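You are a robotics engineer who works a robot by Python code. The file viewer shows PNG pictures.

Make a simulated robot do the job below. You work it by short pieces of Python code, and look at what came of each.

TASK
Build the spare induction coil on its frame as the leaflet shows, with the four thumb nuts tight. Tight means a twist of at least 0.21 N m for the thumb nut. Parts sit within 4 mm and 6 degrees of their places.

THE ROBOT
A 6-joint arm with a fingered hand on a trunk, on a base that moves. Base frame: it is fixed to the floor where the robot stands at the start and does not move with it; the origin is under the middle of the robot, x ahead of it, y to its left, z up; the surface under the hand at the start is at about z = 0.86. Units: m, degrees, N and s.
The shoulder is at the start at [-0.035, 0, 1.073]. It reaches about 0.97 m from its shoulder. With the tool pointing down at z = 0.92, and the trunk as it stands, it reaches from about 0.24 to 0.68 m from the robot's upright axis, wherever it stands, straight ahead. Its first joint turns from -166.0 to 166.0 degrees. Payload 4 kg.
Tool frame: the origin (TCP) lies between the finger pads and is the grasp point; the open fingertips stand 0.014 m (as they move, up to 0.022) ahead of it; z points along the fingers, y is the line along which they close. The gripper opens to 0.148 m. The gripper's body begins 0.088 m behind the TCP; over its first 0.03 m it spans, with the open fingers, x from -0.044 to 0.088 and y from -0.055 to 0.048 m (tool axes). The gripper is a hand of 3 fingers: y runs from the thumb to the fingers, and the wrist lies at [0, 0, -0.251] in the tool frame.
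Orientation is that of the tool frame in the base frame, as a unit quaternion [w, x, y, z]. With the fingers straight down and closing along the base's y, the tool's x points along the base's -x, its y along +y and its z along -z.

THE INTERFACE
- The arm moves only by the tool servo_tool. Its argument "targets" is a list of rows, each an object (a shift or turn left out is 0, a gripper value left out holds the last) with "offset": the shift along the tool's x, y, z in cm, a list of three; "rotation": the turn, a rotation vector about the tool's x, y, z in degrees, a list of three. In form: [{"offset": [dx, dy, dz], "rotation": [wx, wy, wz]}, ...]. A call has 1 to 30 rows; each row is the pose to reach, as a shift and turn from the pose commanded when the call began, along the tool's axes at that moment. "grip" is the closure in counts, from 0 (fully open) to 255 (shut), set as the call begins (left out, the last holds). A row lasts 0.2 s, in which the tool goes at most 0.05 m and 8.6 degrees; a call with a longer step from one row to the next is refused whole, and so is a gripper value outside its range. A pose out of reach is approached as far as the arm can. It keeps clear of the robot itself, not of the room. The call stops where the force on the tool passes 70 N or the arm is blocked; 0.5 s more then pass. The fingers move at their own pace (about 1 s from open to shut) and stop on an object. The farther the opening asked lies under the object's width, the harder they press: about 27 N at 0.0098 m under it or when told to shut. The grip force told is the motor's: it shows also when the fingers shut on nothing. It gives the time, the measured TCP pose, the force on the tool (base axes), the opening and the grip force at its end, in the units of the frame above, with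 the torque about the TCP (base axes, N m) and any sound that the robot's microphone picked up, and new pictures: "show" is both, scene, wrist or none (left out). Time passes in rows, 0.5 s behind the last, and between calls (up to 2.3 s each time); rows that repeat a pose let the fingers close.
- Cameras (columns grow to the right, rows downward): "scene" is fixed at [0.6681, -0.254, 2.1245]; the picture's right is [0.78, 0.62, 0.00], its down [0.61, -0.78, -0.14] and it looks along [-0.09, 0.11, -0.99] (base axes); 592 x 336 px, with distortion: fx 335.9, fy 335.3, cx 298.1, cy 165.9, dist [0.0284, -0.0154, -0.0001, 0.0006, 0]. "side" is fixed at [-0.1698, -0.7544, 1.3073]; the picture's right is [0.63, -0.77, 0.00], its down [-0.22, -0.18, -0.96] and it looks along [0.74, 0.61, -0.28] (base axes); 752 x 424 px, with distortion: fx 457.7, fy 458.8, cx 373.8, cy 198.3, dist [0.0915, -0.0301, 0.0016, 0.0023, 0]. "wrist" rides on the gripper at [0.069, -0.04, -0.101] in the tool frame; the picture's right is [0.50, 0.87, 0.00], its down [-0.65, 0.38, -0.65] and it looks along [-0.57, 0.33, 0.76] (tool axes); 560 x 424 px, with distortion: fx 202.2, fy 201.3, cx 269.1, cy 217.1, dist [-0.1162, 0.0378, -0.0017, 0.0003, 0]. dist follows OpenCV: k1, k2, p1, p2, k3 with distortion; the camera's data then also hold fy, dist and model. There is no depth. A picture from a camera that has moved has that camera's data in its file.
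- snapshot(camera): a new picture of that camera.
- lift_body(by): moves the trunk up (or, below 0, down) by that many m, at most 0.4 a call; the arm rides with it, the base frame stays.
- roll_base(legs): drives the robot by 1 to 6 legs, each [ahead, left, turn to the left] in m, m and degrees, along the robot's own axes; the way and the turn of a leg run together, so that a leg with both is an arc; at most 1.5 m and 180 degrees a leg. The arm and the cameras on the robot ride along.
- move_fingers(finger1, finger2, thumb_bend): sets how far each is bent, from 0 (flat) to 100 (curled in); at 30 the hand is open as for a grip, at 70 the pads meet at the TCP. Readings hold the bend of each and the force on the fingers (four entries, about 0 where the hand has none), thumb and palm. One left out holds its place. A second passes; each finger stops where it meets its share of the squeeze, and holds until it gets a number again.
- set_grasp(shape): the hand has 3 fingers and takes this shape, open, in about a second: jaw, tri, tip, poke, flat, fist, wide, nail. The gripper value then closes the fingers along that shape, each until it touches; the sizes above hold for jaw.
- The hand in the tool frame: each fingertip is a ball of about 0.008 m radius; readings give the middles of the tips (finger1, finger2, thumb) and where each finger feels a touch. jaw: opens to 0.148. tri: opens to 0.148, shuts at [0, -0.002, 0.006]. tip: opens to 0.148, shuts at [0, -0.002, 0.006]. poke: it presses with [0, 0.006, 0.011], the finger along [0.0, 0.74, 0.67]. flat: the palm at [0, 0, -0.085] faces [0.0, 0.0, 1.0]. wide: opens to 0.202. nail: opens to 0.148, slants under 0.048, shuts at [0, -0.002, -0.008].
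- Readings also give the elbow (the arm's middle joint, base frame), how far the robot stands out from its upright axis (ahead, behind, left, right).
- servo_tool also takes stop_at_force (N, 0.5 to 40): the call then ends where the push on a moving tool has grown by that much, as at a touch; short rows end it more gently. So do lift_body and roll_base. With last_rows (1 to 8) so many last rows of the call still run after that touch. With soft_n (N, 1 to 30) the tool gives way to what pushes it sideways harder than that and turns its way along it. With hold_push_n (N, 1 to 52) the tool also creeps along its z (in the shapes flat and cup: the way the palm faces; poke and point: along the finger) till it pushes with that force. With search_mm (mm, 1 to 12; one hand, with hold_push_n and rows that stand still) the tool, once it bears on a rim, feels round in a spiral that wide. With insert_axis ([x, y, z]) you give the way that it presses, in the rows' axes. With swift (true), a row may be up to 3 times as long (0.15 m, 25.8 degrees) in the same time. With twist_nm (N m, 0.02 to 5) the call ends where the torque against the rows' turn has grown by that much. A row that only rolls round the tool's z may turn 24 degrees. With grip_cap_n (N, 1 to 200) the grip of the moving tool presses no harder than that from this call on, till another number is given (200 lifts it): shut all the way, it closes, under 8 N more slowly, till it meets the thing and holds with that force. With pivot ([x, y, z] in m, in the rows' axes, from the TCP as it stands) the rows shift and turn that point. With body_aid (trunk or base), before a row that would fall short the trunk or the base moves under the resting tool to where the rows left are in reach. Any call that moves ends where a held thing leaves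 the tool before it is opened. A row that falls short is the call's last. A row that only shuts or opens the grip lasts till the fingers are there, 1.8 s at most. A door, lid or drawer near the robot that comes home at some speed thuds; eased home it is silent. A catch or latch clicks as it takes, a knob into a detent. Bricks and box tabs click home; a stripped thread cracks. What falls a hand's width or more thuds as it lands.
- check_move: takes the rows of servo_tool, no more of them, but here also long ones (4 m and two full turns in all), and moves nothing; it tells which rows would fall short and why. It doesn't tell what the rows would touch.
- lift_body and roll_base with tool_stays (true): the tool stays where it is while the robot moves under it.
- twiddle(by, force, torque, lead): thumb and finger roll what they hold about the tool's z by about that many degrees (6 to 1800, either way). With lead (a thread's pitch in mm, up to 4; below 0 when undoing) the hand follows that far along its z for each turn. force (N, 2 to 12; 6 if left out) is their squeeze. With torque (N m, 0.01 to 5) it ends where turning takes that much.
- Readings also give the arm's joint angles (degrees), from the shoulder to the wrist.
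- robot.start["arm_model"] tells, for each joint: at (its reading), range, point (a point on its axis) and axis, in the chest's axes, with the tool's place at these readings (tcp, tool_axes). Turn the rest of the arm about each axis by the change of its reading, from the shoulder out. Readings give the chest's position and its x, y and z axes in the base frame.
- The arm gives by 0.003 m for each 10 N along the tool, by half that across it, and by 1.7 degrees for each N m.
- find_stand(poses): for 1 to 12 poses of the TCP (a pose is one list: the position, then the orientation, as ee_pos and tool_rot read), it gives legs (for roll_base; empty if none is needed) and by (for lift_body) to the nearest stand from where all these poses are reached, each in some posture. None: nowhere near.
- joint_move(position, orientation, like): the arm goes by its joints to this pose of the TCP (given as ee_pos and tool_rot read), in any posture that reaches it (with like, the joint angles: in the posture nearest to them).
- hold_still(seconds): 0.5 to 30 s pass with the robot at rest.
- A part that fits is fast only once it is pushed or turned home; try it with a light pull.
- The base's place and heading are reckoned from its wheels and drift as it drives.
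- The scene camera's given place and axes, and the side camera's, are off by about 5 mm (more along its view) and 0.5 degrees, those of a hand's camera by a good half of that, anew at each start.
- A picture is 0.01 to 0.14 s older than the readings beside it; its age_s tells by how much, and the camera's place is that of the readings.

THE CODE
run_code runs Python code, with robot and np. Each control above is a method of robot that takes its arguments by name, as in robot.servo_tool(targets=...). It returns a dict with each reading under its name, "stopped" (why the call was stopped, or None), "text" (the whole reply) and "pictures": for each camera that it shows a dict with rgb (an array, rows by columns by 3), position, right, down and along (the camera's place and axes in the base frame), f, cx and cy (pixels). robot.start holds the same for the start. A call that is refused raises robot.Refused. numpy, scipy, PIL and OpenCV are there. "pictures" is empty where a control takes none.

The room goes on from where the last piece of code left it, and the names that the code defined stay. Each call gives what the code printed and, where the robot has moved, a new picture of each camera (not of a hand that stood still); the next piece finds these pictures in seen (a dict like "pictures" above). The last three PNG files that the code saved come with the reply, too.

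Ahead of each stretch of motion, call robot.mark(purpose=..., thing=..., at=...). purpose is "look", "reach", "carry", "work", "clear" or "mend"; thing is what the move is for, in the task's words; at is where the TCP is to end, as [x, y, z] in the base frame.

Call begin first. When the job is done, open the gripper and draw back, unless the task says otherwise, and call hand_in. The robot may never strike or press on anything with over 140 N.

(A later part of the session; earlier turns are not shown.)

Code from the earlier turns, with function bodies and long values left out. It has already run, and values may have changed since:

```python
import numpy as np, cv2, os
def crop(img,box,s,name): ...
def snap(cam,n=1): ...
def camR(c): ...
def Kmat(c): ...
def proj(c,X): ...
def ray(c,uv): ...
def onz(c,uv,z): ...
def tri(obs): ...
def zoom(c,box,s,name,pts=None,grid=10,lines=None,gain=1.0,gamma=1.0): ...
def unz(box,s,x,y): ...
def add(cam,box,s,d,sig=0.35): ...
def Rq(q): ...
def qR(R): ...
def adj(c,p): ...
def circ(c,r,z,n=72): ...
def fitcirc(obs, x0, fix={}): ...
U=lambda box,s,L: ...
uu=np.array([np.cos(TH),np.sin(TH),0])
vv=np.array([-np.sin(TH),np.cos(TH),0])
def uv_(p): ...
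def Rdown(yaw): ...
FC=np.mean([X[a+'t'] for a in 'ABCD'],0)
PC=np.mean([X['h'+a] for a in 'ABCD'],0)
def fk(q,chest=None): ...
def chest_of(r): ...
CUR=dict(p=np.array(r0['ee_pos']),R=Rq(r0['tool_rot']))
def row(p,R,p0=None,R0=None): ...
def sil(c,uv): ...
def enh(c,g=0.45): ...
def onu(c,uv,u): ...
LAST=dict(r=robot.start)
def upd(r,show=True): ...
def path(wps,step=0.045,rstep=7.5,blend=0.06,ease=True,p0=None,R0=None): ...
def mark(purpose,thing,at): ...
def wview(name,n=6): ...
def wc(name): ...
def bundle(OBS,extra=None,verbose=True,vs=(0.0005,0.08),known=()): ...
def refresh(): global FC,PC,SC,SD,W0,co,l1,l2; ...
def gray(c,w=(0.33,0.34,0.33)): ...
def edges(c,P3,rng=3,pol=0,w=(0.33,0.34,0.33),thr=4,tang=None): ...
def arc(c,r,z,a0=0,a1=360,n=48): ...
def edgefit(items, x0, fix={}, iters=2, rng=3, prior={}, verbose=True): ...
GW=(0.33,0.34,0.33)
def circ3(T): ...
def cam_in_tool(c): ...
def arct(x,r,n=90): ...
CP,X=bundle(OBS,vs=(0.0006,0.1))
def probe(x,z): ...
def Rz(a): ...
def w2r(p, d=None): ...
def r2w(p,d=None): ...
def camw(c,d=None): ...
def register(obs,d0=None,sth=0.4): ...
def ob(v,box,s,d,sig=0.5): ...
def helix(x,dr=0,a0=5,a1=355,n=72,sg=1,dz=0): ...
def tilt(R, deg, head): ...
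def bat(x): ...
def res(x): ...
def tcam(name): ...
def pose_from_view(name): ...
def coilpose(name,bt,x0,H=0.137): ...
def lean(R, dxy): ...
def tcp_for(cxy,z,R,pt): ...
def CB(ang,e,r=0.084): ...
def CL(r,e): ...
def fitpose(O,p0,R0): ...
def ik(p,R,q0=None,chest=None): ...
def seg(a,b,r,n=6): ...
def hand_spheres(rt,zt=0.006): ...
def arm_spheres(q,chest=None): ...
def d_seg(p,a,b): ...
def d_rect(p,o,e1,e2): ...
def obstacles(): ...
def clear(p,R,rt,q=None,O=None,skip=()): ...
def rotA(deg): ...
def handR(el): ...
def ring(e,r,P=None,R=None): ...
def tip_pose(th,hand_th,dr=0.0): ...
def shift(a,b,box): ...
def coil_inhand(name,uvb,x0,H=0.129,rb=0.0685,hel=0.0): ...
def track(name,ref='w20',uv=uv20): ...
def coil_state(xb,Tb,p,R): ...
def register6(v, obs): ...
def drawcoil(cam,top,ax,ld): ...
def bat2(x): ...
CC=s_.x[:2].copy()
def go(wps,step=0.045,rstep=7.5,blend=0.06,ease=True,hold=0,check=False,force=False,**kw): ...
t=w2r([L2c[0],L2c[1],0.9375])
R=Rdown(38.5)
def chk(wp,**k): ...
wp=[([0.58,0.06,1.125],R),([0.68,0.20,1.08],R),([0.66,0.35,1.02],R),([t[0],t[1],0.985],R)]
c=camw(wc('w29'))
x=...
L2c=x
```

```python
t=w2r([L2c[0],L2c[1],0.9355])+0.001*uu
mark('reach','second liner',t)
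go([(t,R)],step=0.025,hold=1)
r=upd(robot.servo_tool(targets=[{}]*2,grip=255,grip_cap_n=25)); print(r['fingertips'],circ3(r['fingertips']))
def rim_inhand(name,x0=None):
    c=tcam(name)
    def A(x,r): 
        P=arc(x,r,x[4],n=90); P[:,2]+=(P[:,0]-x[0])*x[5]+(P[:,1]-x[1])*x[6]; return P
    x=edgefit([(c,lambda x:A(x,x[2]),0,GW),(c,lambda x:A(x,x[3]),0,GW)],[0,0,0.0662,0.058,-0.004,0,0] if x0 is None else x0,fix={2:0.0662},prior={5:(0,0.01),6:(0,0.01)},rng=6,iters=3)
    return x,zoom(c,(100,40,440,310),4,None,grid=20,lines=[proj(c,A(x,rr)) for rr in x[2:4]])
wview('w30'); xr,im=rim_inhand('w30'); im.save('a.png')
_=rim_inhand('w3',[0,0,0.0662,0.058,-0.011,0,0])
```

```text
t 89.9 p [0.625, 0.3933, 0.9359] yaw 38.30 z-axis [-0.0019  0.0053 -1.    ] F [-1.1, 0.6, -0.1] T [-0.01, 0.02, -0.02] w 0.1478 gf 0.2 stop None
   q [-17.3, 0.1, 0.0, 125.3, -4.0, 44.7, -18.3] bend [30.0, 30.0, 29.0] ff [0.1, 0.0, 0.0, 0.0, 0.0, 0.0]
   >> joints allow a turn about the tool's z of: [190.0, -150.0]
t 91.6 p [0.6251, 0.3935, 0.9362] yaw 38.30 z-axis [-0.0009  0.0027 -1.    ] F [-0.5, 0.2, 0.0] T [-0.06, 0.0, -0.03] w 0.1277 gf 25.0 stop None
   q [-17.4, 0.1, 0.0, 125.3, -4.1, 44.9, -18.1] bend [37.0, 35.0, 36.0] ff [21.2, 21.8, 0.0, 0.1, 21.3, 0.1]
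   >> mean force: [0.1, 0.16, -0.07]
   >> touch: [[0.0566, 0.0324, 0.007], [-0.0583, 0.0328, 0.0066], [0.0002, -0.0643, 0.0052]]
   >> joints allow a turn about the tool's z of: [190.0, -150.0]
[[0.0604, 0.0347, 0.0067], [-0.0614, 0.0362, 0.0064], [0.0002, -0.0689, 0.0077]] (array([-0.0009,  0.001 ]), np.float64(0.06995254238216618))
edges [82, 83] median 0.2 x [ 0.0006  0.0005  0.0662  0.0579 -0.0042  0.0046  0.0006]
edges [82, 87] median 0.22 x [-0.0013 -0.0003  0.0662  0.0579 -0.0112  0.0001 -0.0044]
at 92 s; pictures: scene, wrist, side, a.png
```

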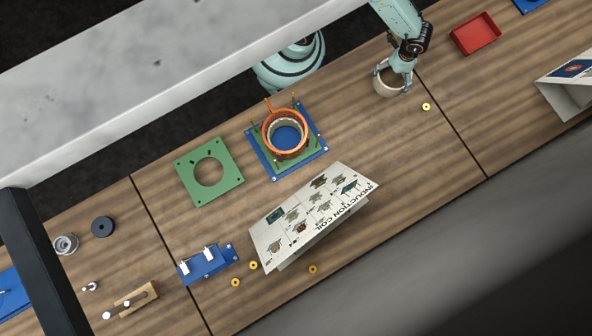

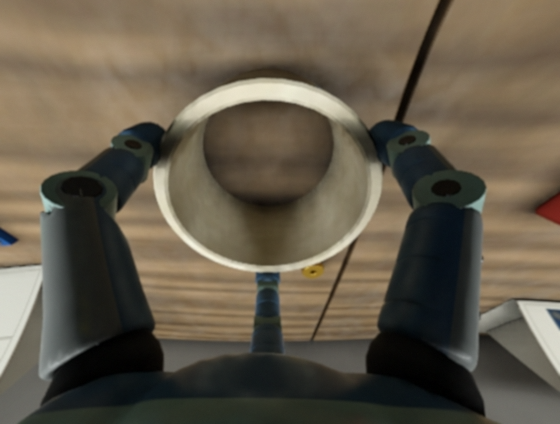

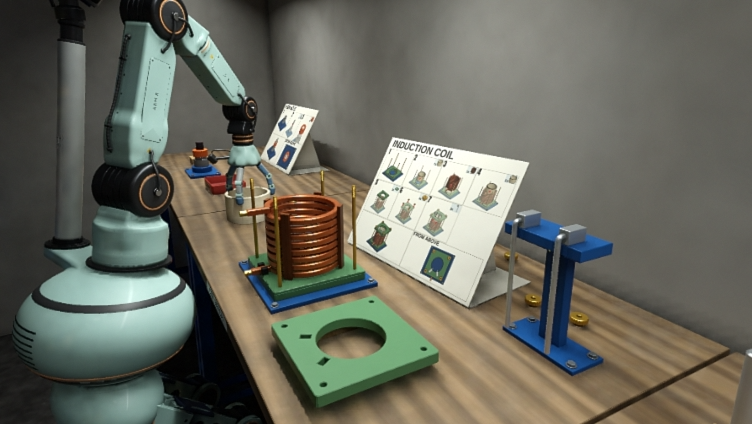

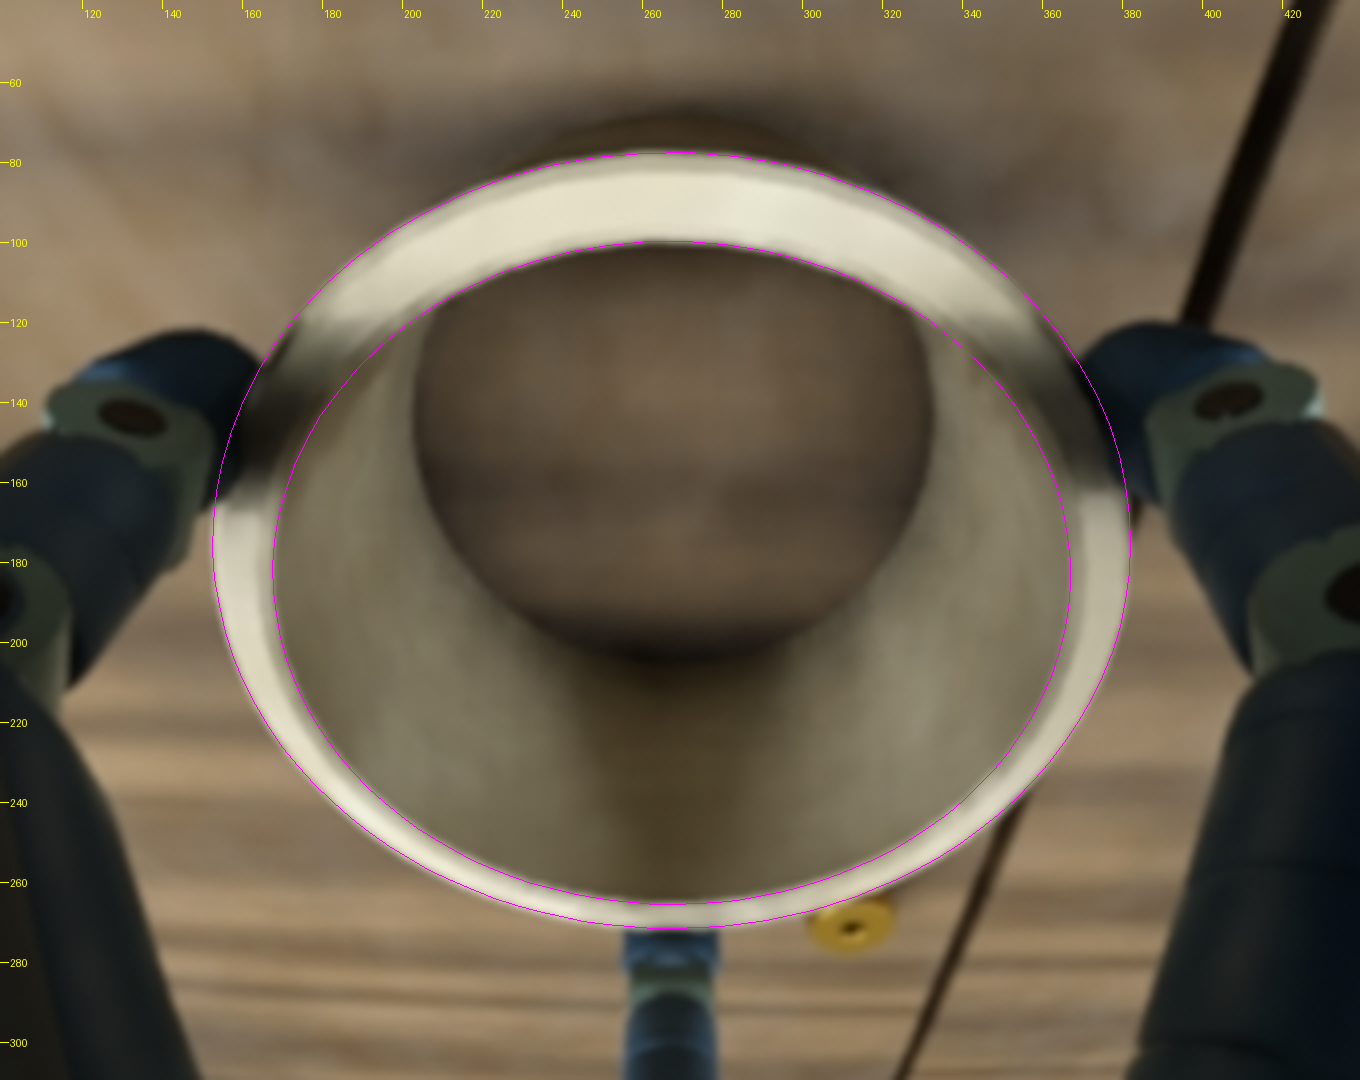

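```python
p=CUR['p'].copy(); R=Rdown(38.5)
t=tcp_for(CC,1.113,R,xr[:2].tolist()+[0])
wp=[(p+[0.005,-0.002,0.04],R),([0.70,0.22,1.11],R),([0.61,0.03,1.175],R),([t[0],t[1],1.175],R),(t,R)]
ps=chk(wp,step=0.038,blend=0.04)
for p_,R_ in ps:
    b=r2w(p_)-[0,0,0.075]
    d=min(np.hypot(*(b[:2]-X[a+'t'][:2]))-0.07 for a in 'ABCD')
    if d<0.02: print(np.round(p_,3),'bottom',round(b[2],3),round(d,3))
mark('carry','second liner',[t[0],t[1],1.037])
r=go(wp,step=0.038,blend=0.04,hold=1); print(r['fingertips'],t)
wview('w31'); xr2,im=rim_inhand('w31',xr)
c=camw(wc('w31')); s=adj(snap('side',4),CP[1])
zoom(c,(0,0,560,424),2.6,'a.png',grid=20,lines=[proj(c,circ(CC,rr,1.02)) for rr in (0.0685,0.080)],pts=proj(c,[X[k] for k in ['At','Bt','Ct','Dt','bA','bB']]))
zoom(s,(230,120,370,260),8,'b.png',lines=[proj(s,circ(CC,0.066,z)) for z in (1.039,1.117)])
```

```text
20 every row is in reach
[0.611 0.041 1.17 ] bottom 1.095 -0.006
[0.583 0.017 1.175] bottom 1.1 -0.042
[0.55  0.001 1.175] bottom 1.1 -0.06
[ 0.516 -0.016  1.175] bottom 1.1 -0.022
[ 0.482 -0.032  1.175] bottom 1.1 0.015
t 96.0 p [0.4529, -0.0456, 1.111] yaw 38.30 z-axis [-0.0019  0.0053 -1.    ] F [-0.4, -0.2, -6.0] T [0.03, 0.0, -0.04] w 0.1261 gf 24.8 stop None
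   q [69.6, -4.0, 0.0, 105.2, 10.1, 75.6, -110.0] bend [37.0, 35.0, 37.0] ff [21.5, 25.0, 0.1, 0.1, 23.5, 0.0]
   >> touch: [[0.0549, 0.0318, 0.0063], [-0.0598, 0.0329, 0.0066], [-0.0001, -0.0642, 0.0041]]
   >> joints allow a turn about the tool's z of: [280.0, -60.0]
[[0.0594, 0.0331, 0.0067], [-0.0638, 0.0347, 0.0069], [0.0002, -0.0689, 0.0077]] [ 0.4535 -0.0457  1.113 ]
edges [83, 83] median 0.29 x [-0.0003  0.0005  0.0662  0.0578 -0.0032  0.0038 -0.0015]
at 96 s; pictures: scene, wrist, side, a.png, b.png
```

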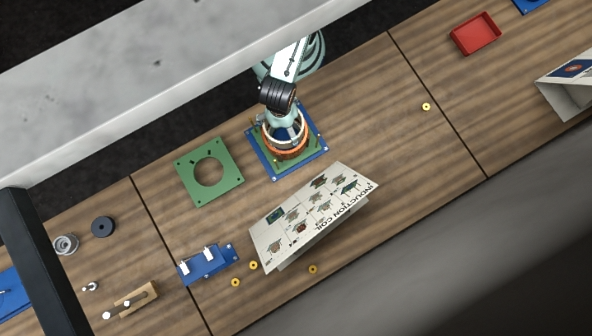

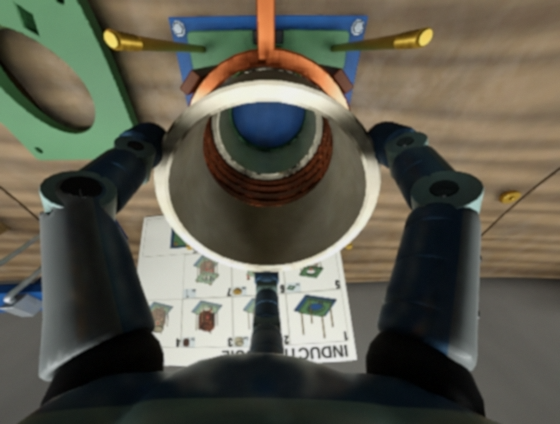

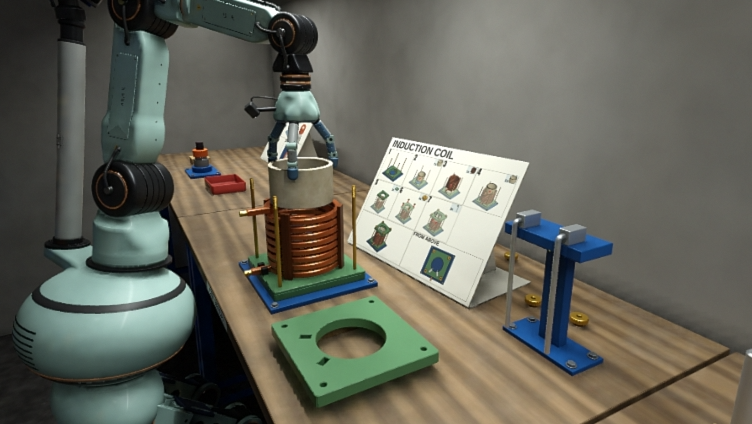

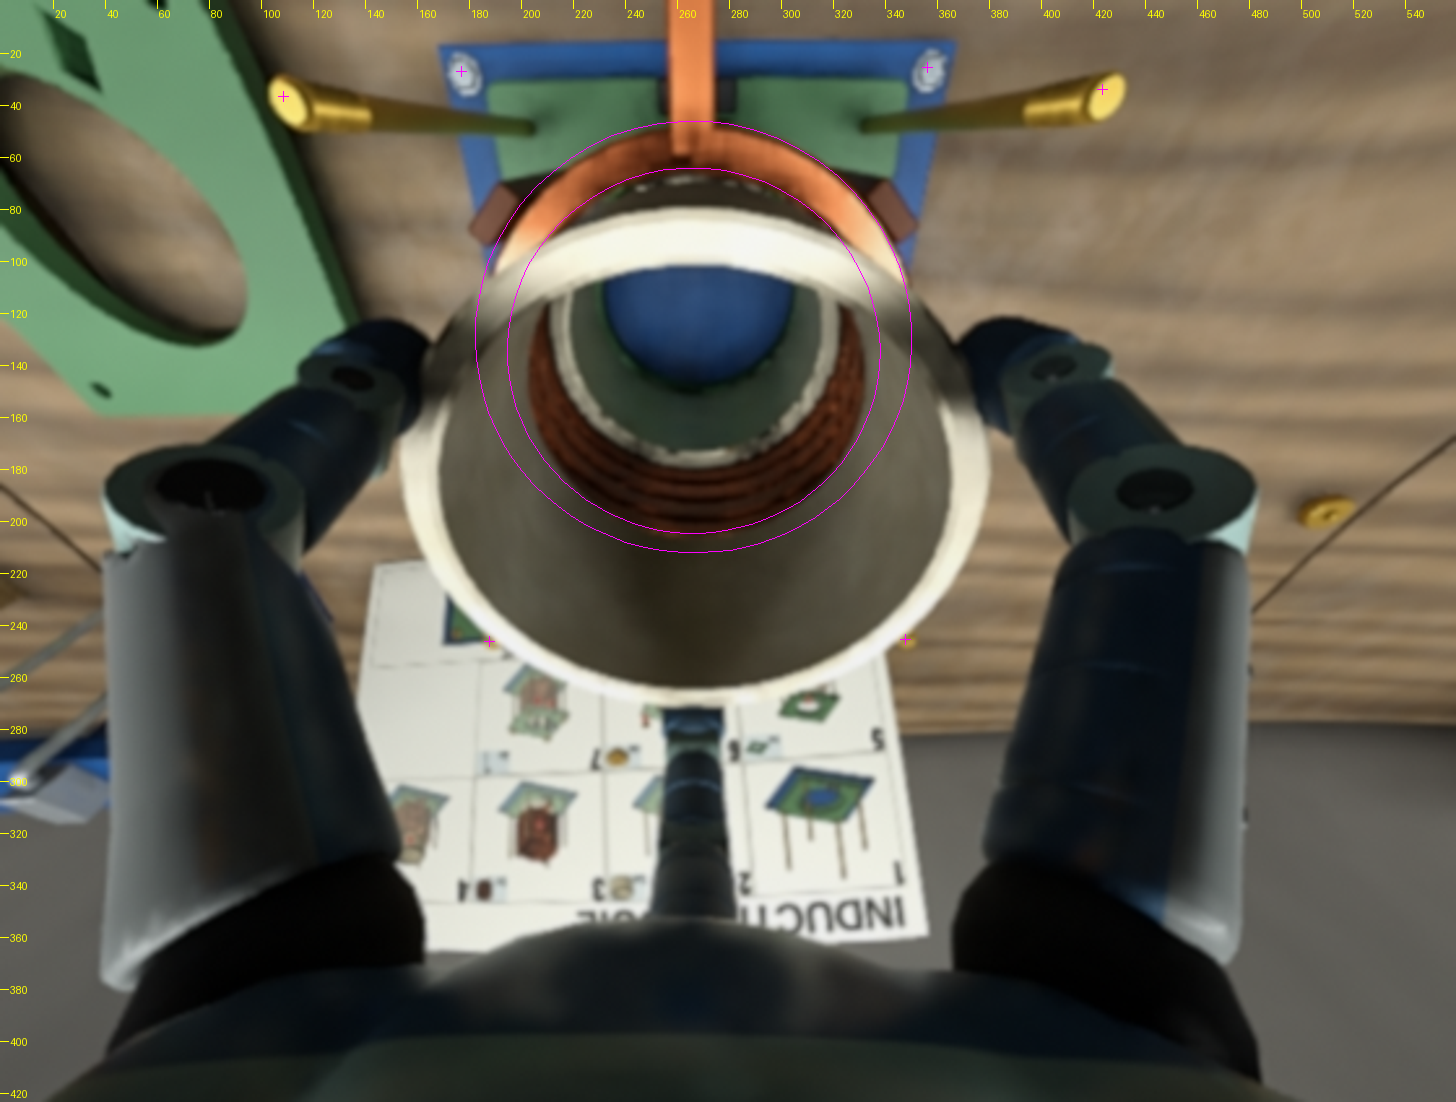

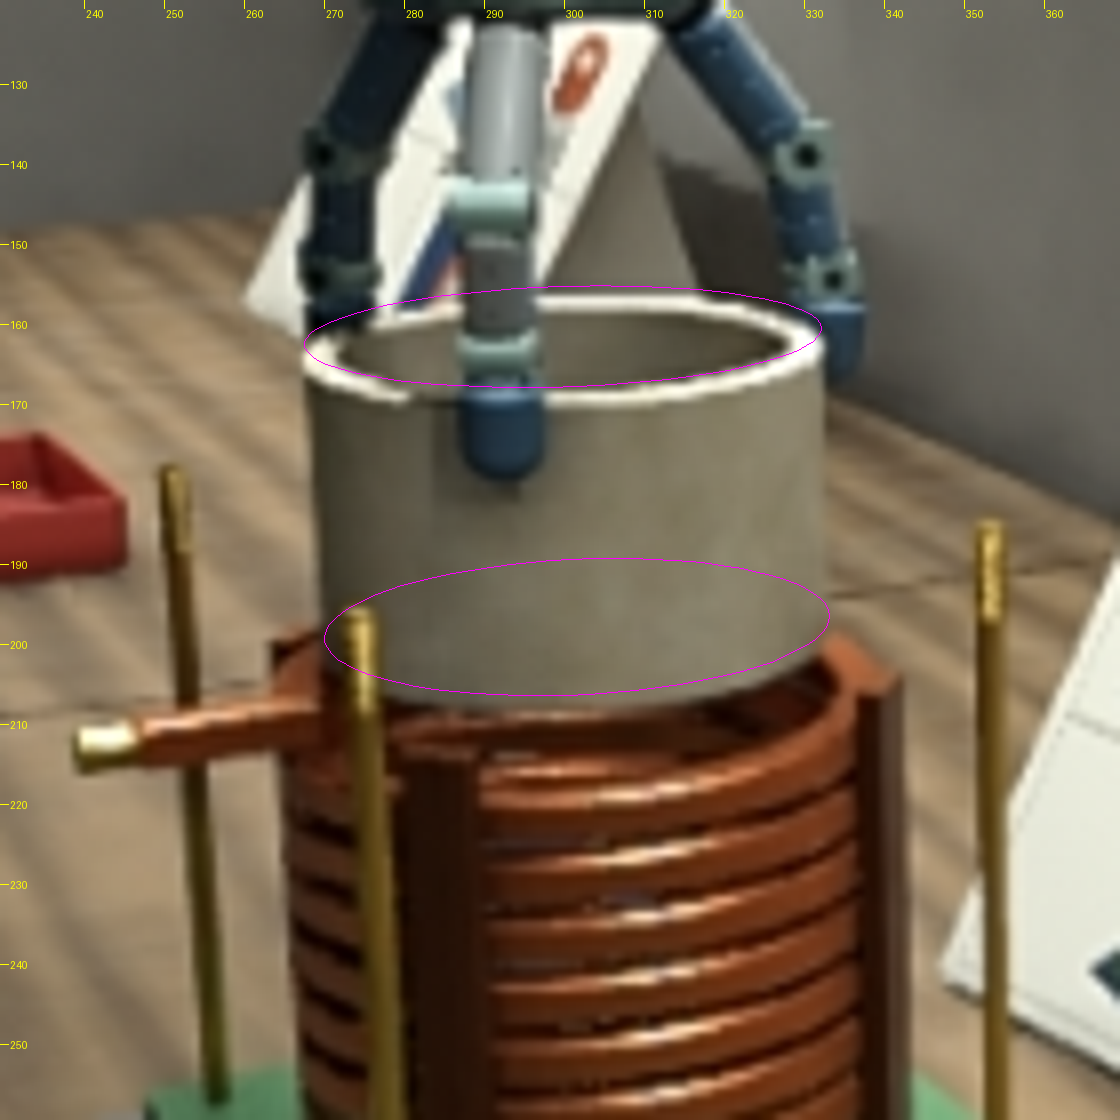

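```python
o31=ob('w31',(0,0),2.6,dict(At=(288,101),Bt=(1107,97),bA=(464,73),bB=(929,70),Ct=(907,641),Dt=(490,643),Af=(528,128),Bf=(868,126)),0.5)
c=register6('w31',o31)
xt=edgefit([(c,lambda x:arc(x,x[2],x[4],n=90),0,GW),(c,lambda x:arc(x,x[3],x[4],n=90),0,GW)],[CC[0],CC[1],0.0662,0.058,1.114],fix={2:0.0662},rng=5,iters=3)
xb_=edgefit([(c,lambda x:arc(x,x[2],x[3],-125,80,n=60),0,(-0.5,1,0.3))],[xt[0],xt[1],0.0582,xt[4]-0.078],fix={2:0.0582,3:xt[4]-0.078},rng=3)
print('top rel',uv_(xt[:2]-CC),'bottom rel',uv_(xb_[:2]-CC))
d=np.r_[(CC*0.75+FC[:2]*0.25)-(xt[:2]+xb_[:2])/2,0]; print(uv_(d))
if np.linalg.norm(d)<0.004:
    p=CUR['p']+d; R=CUR['R'].copy()
    mark('carry','second liner',[p[0],p[1],1.037])
    r=go([([p[0],p[1],1.108],R),([p[0],p[1],1.030],R)],step=0.005,ease=False,blend=0.001,stop_at_force=5); print(r['fingertips'])
    wview('w32',3); s=adj(snap('side',4),CP[1]); zoom(s,(230,150,370,290),8,'b.png',lines=[proj(s,circ(CC,0.066,z)) for z in (1.040,)])
```

```text
view corr [-0.7792 -1.0472 -0.1633] [ 0.0208 -0.0447  0.101 ] [ 0.1 -0.1 -0.5 -0.5 -0.4 -0.   0.3  0.1 -0.2  0.8  0.9  0.6  0.7 -0.4 -0.7 -0.2]
edges [82, 85] median 0.21 x [ 0.4509 -0.0484  0.0662  0.0578  1.1132]
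edges [60] median 0.11 x [ 0.4507 -0.0481  0.0582  1.0352]
top rel [-0.0007  0.0002] bottom rel [-0.0009  0.0005]
[ 0.0005 -0.0001]
t 99.8 p [0.4551, -0.048, 1.0419] yaw 38.30 z-axis [-0.0028  0.008  -1.    ] F [0.0, 0.0, -5.9] T [0.13, 0.05, 0.01] w 0.1262 gf 25.0 stop stopped in row 17: the force on the tool changed by as much as was asked; the commanded pose now lies on the row's line, as far along as the tool got
   q [67.6, -0.8, 0.0, 113.1, 10.7, 64.6, -110.2] bend [37.0, 35.0, 37.0] ff [23.2, 24.1, 0.1, 0.0, 22.9, 0.0]
   >> touch: [[0.0563, 0.0319, 0.007], [-0.0592, 0.033, 0.0069], [-0.0003, -0.0635, 0.004]]
   >> joints allow a turn about the tool's z of: [280.0, -60.0]
   >> stopped in row 17: the force on the tool changed by as much as was asked; the commanded pose now lies on the row's line, as far along as the tool got
[[0.0597, 0.0337, 0.0067], [-0.0632, 0.0357, 0.0067], [0.0002, -0.0689, 0.0077]]
at 100 s; pictures: scene, wrist, side, b.png
```

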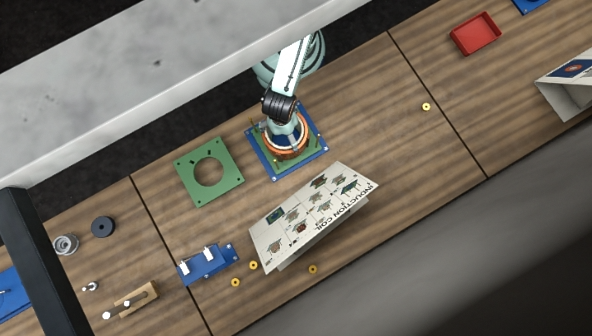

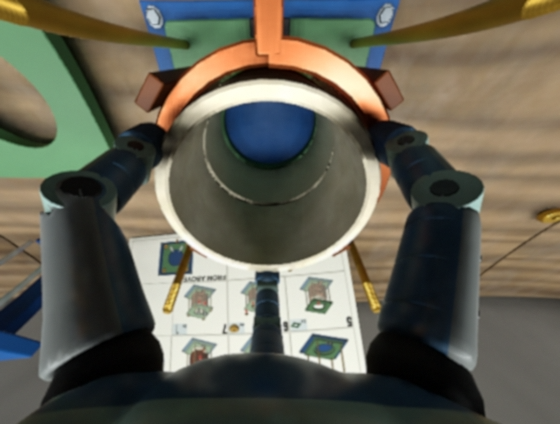

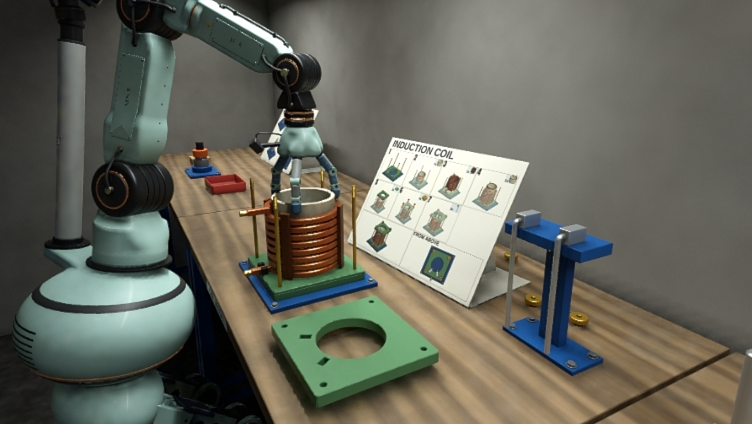

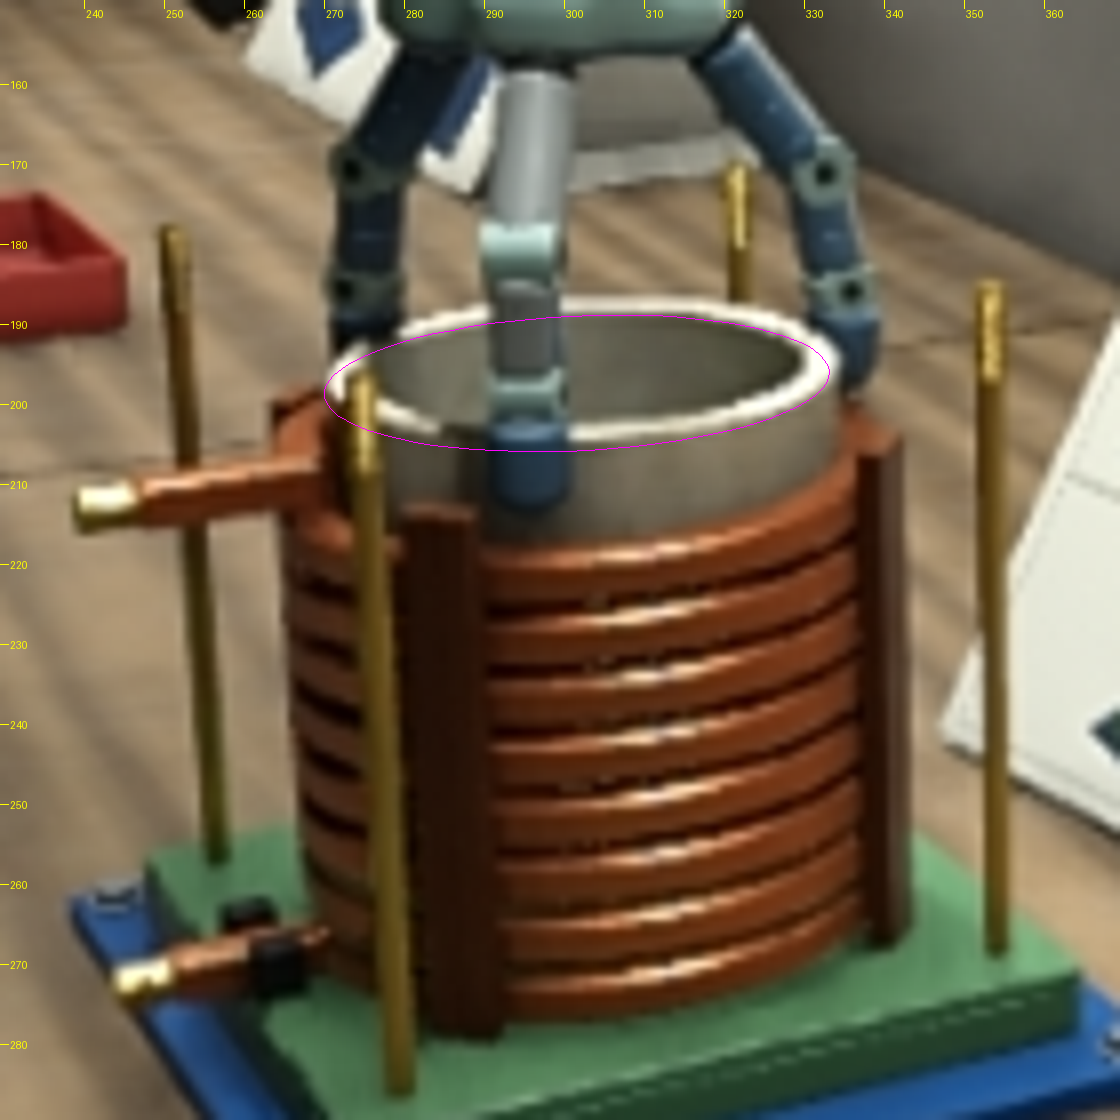

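```python
c=camw(wc('w32'))
zoom(c,(120,0,420,330),4,'a.png',grid=20,pts=proj(c,[X[k] for k in ['Ct','Dt','bA','bB','Af','Bf']]))
xt=edgefit([(c,lambda x:arc(x,x[2],x[4],n=90),0,GW),(c,lambda x:arc(x,x[3],x[4],n=90),0,GW)],[CC[0],CC[1],0.0662,0.058,1.045],fix={2:0.0662},rng=5,iters=3); print(uv_(xt[:2]-FC[:2]))
s32=s
xs=edgefit([(s,lambda x:arc(x,0.0662,x[2],n=90),0,GW),(s,lambda x:arc(x,0.058,x[2],n=90),0,GW)],[CC[0]+0.001,CC[1],1.0445],prior={0:(xt[0],0.002),1:(xt[1],0.002)},rng=1.5,iters=3); print(uv_(xs[:2]-FC[:2]))
```

```text
edges [77, 86] median 0.21 x [ 0.4526 -0.0509  0.0662  0.0578  1.0454]
[ 0.0032 -0.0023]
edges [70, 73] median 0.27 x [ 0.4518 -0.051   1.0436]
[ 0.0024 -0.0027]
at 100 s; pictures: a.png
```

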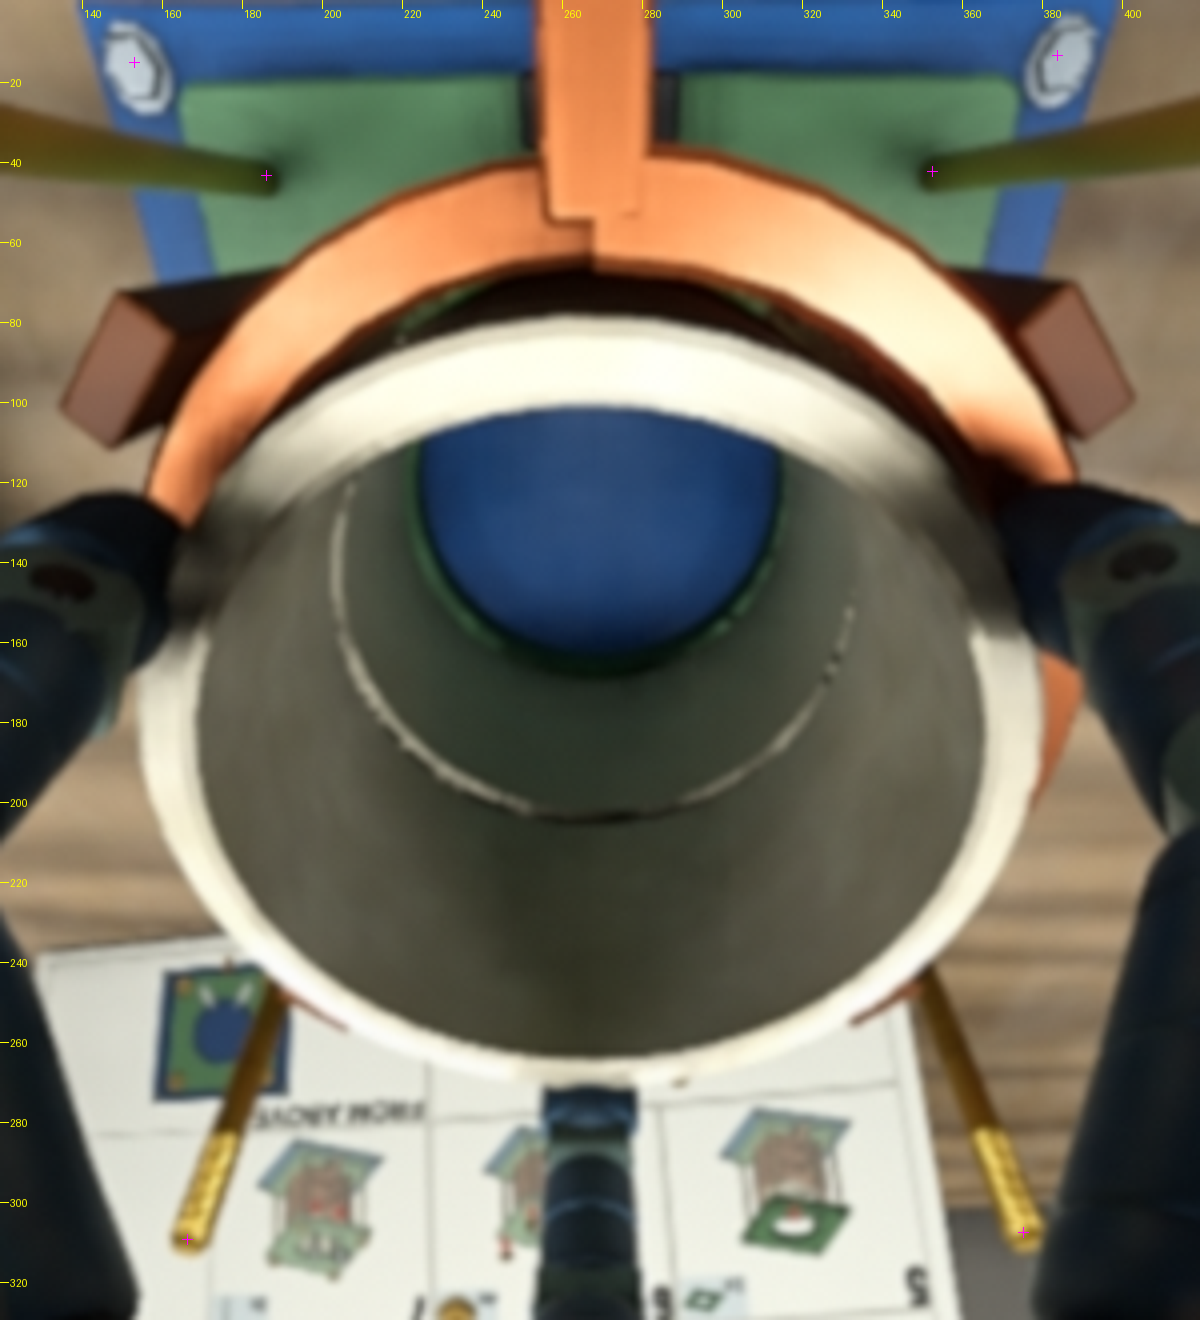

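```python
p=CUR['p']-0.0026*uu+0.0021*vv+[0,0,0.0002]; R=lean(CUR['R'],[0.002,-0.005])
mark('carry','second liner',p)
r=go([(p,R)],step=0.002,ease=False,hold=1)
wview('w33',3); c=camw(wc('w33'))
xt=edgefit([(c,lambda x:arc(x,x[2],x[4],n=90),0,GW),(c,lambda x:arc(x,x[3],x[4],n=90),0,GW)],[CC[0],CC[1],0.0662,0.058,1.045],fix={2:0.0662},rng=5,iters=3); print(uv_(xt[:2]-FC[:2]))
if np.linalg.norm(xt[:2]-FC[:2])<0.0022:
    mark('clear','second liner',[p[0],p[1],1.13])
    r=upd(robot.servo_tool(targets=[{}]*3,grip_cap_n=1.5))
    r=upd(robot.servo_tool(targets=[{}],grip=0,grip_cap_n=200))
    p=CUR['p'].copy(); r=go([([p[0],p[1],1.135],Rdown(38.5))],step=0.04)
    wview('w34'); c=camw(wc('w34')); s=adj(snap('side',6),CP[1])
    zoom(c,(100,0,440,240),4,'a.png',grid=20,pts=proj(c,[X[k] for k in ('At','Bt','Ct','Dt','bA','bB','hC')]),lines=[proj(c,circ(FC,0.0662,1.040))])
    zoom(s,(230,150,370,290),8,'b.png',lines=[proj(s,circ(FC,0.066,z)) for z in (1.040,)])
```

```text
t 100.8 p [0.4528, -0.0452, 1.0436] yaw 38.15 z-axis [ 0.0026  0.0054 -1.    ] F [0.8, 0.1, -4.3] T [0.15, 0.04, -0.05] w 0.1262 gf 25.0 stop None
   q [67.9, -1.6, 0.0, 114.0, 10.9, 64.2, -110.5] bend [37.0, 35.0, 37.0] ff [24.6, 25.1, 0.0, 0.0, 23.5, 0.0]
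   >> touch: [[0.0562, 0.0318, 0.0074], [-0.059, 0.0324, 0.0062], [-0.0004, -0.0641, 0.0041]]
   >> joints allow a turn about the tool's z of: [280.0, -60.0]
edges [77, 86] median 0.11 x [ 0.4524 -0.0478  0.0662  0.0579  1.0461]
[0.0018 0.0005]
t 101.8 p [0.4528, -0.0451, 1.0432] yaw 38.15 z-axis [ 0.0008  0.0063 -1.    ] F [-0.2, -0.4, -4.4] T [0.08, 0.04, -0.04] w 0.1289 gf 2.7 stop None
   q [67.9, -1.5, 0.0, 114.0, 10.9, 64.2, -110.5] bend [36.0, 35.0, 36.0] ff [2.5, 3.2, 0.0, 0.0, 2.5, 0.1]
   >> mean force: [0.8, -0.66, -4.03]
   >> touch: [[0.0574, 0.0319, 0.0081], [-0.0601, 0.0323, 0.0048], [-0.0009, -0.0647, 0.0034]]
   >> joints allow a turn about the tool's z of: [280.0, -60.0]
t 102.9 p [0.4527, -0.0451, 1.0432] yaw 38.30 z-axis [ 0.0009  0.0018 -1.    ] F [-0.1, 0.7, 0.2] T [0.0, 0.01, 0.02] w 0.1472 gf 0.0 stop None
   q [67.9, -1.6, 0.0, 114.1, 10.9, 63.9, -110.6] bend [30.0, 30.0, 30.0] ff [0.0, 0.0, 0.0, 0.0, 0.0, 0.0]
   >> mean force: [0.0, -0.13, -0.86]
   >> joints allow a turn about the tool's z of: [280.0, -60.0]
t 104.1 p [0.4539, -0.0441, 1.1351] yaw 38.66 z-axis [ 0.0045 -0.0044 -1.    ] F [0.3, 0.4, 0.6] T [-0.02, 0.0, -0.01] w 0.1476 gf 0.0 stop None
   q [70.3, -4.9, 0.0, 102.4, 10.1, 78.9, -110.5] bend [30.0, 30.0, 30.0] ff [0.0, 0.0, 0.0, 0.1, 0.0, 0.1]
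   >> joints allow a turn about the tool's z of: [280.0, -60.0]
at 104 s; pictures: scene, wrist, side, a.png, b.png
```

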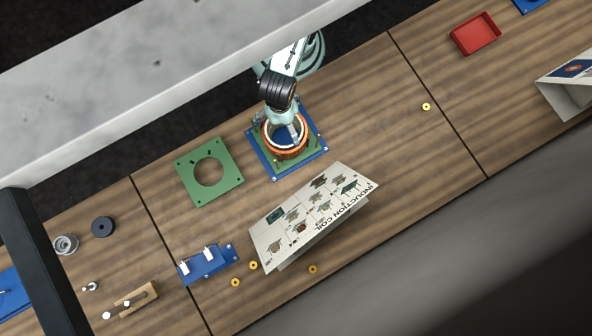

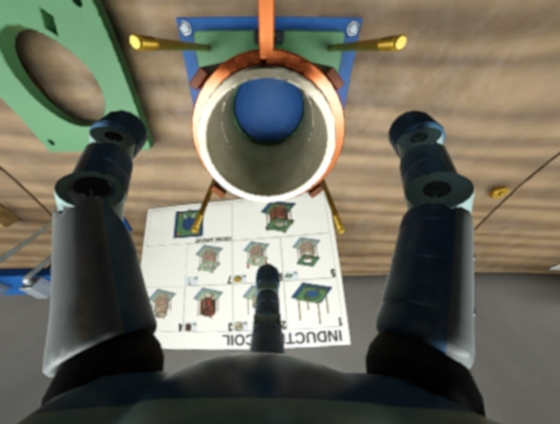

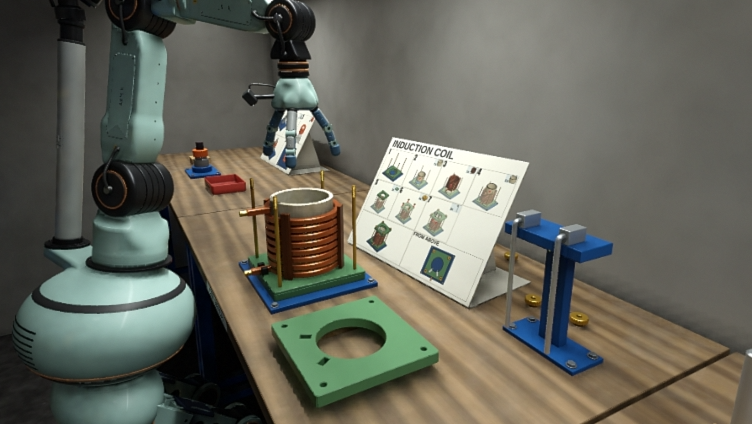

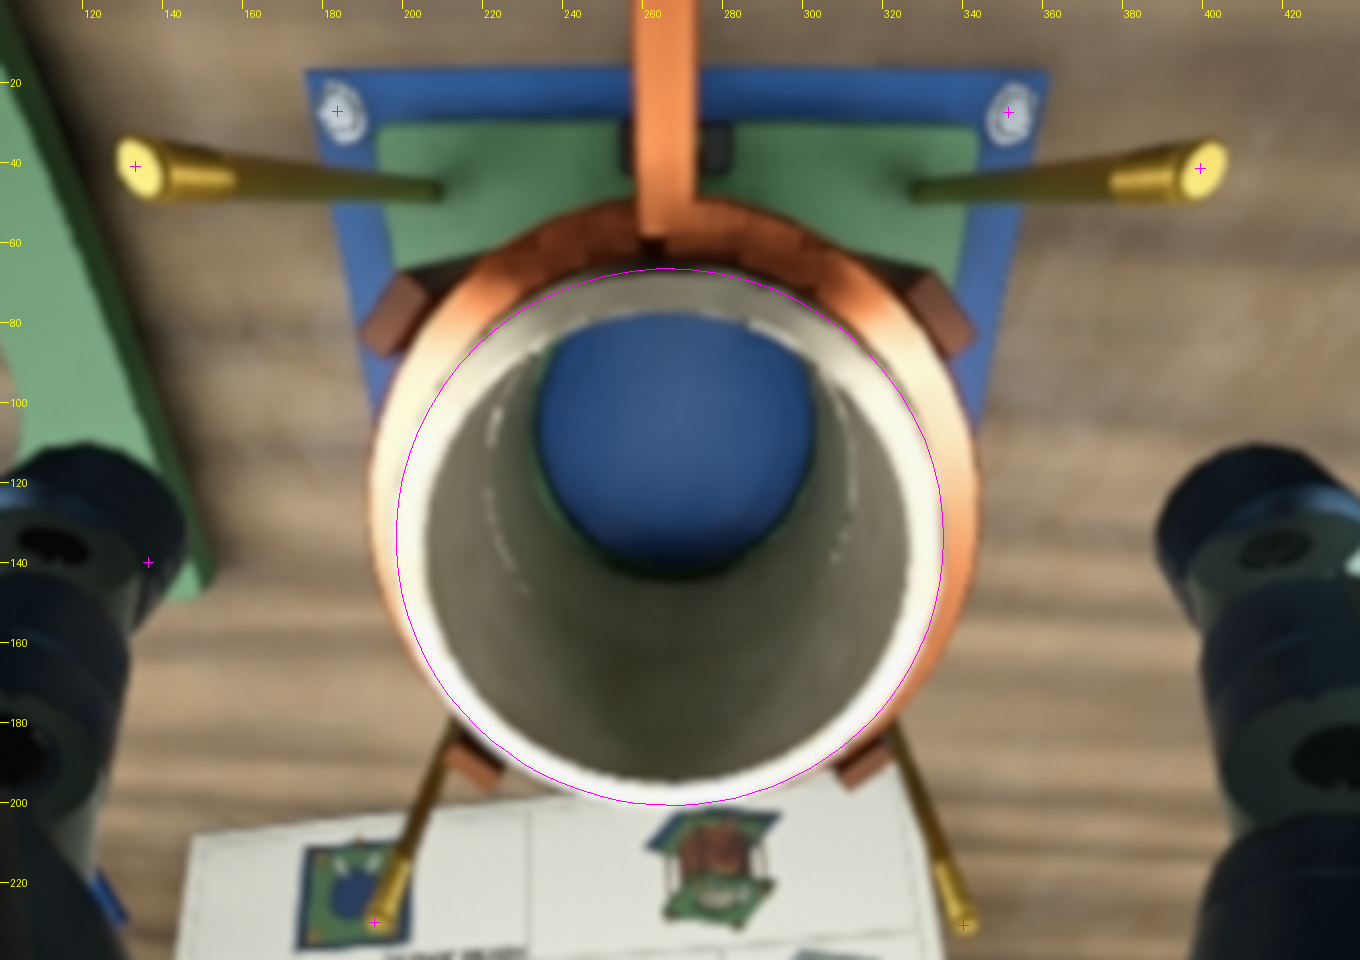

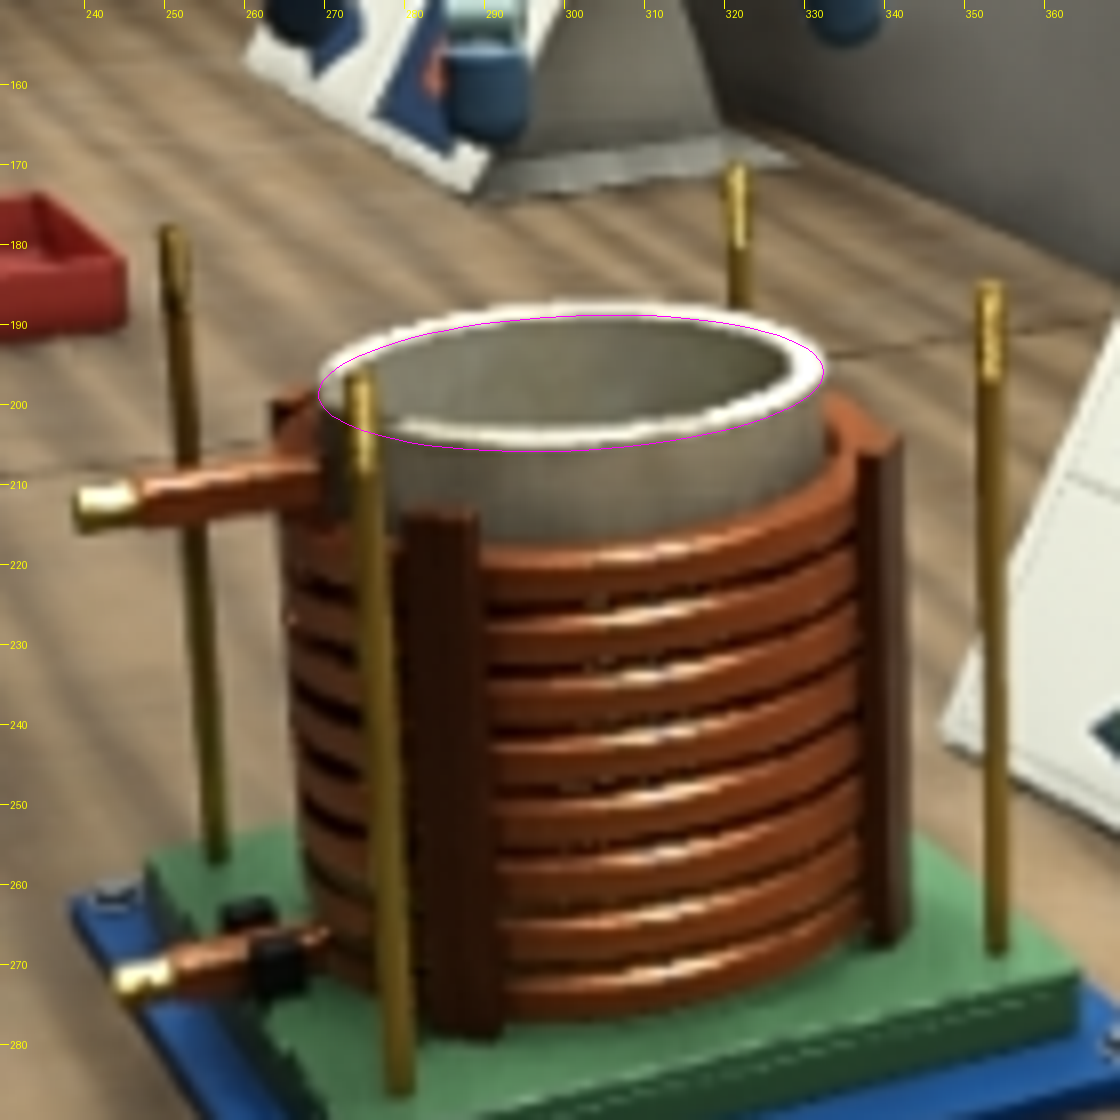

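```python
o34=ob('w34',(100,0),4,dict(At=(139,168),Bt=(1204,170),bA=(341,112),bB=(1010,114),Ct=(965,925),Dt=(379,924),Af=(437,190),Bf=(915,191)),0.4)
c=register6('w34',o34)
x=edgefit([(cc,lambda x:arct(x,x[2]),0,GW) for cc in (c,s)]+[(cc,lambda x:arct(x,x[3]),0,GW) for cc in (c,s)],[FC[0],FC[1],0.0665,0.0575,1.042,0,0],rng=1.8); print(uv_(x[:2]-FC[:2]))
ZL=x[4]
SDa=adj(snap('side',16),CP[1])
def plate_lines(cam,cen,hd,z,th=0.016,half=0.097):
    M=Rz(np.radians(hd)); cs=np.array([[1,1,0],[1,-1,0],[-1,-1,0],[-1,1,0],[1,1,0]])*half
    L=[]
    for dz in (0,-th):
        for i in range(4):
            P=np.linspace(cs[i],cs[i+1],12)@M.T+[cen[0],cen[1],z+dz]; L.append(proj(cam,P))
    L.append(proj(cam,circ(cen,0.056,z))); return L
zoom(SDa,(260,285,450,424),7,'a.png',lines=plate_lines(SDa,PC,-21.5,PC[2]),gamma=0.7)
zoom(enh(SDa,0.45),(260,285,450,424),7,'b.png')
print(PC,uv_(PC),[uv_(X[k]-PC) for k in ('sA','sB','hA','hB','hC','hD')])
```

```text
view corr [-0.5027  0.0316 -0.2268] [0.0018 0.0268 0.0154] [ 0.9  0.  -0.2 -0.2 -0.9  0.1 -0.1 -0.7  0.3 -0.  -1.1 -0.8 -2.4  1.   2.8  0.9]
edges [74, 74, 90, 84] median 0.21 x [ 0.4495 -0.0485  0.0665  0.058   1.0423 -0.0065 -0.0033]
[-0.0007 -0.0012]
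[ 0.2993 -0.3229  0.8925] [ 0.3968 -0.1908] [array([-0.0627, -0.0362]), array([-0.0629,  0.0366]), array([-0.0823, -0.0824]), array([-0.0824,  0.0821]), array([0.0823, 0.0824]), array([ 0.0824, -0.0822])]
at 104 s; pictures: a.png, b.png
```

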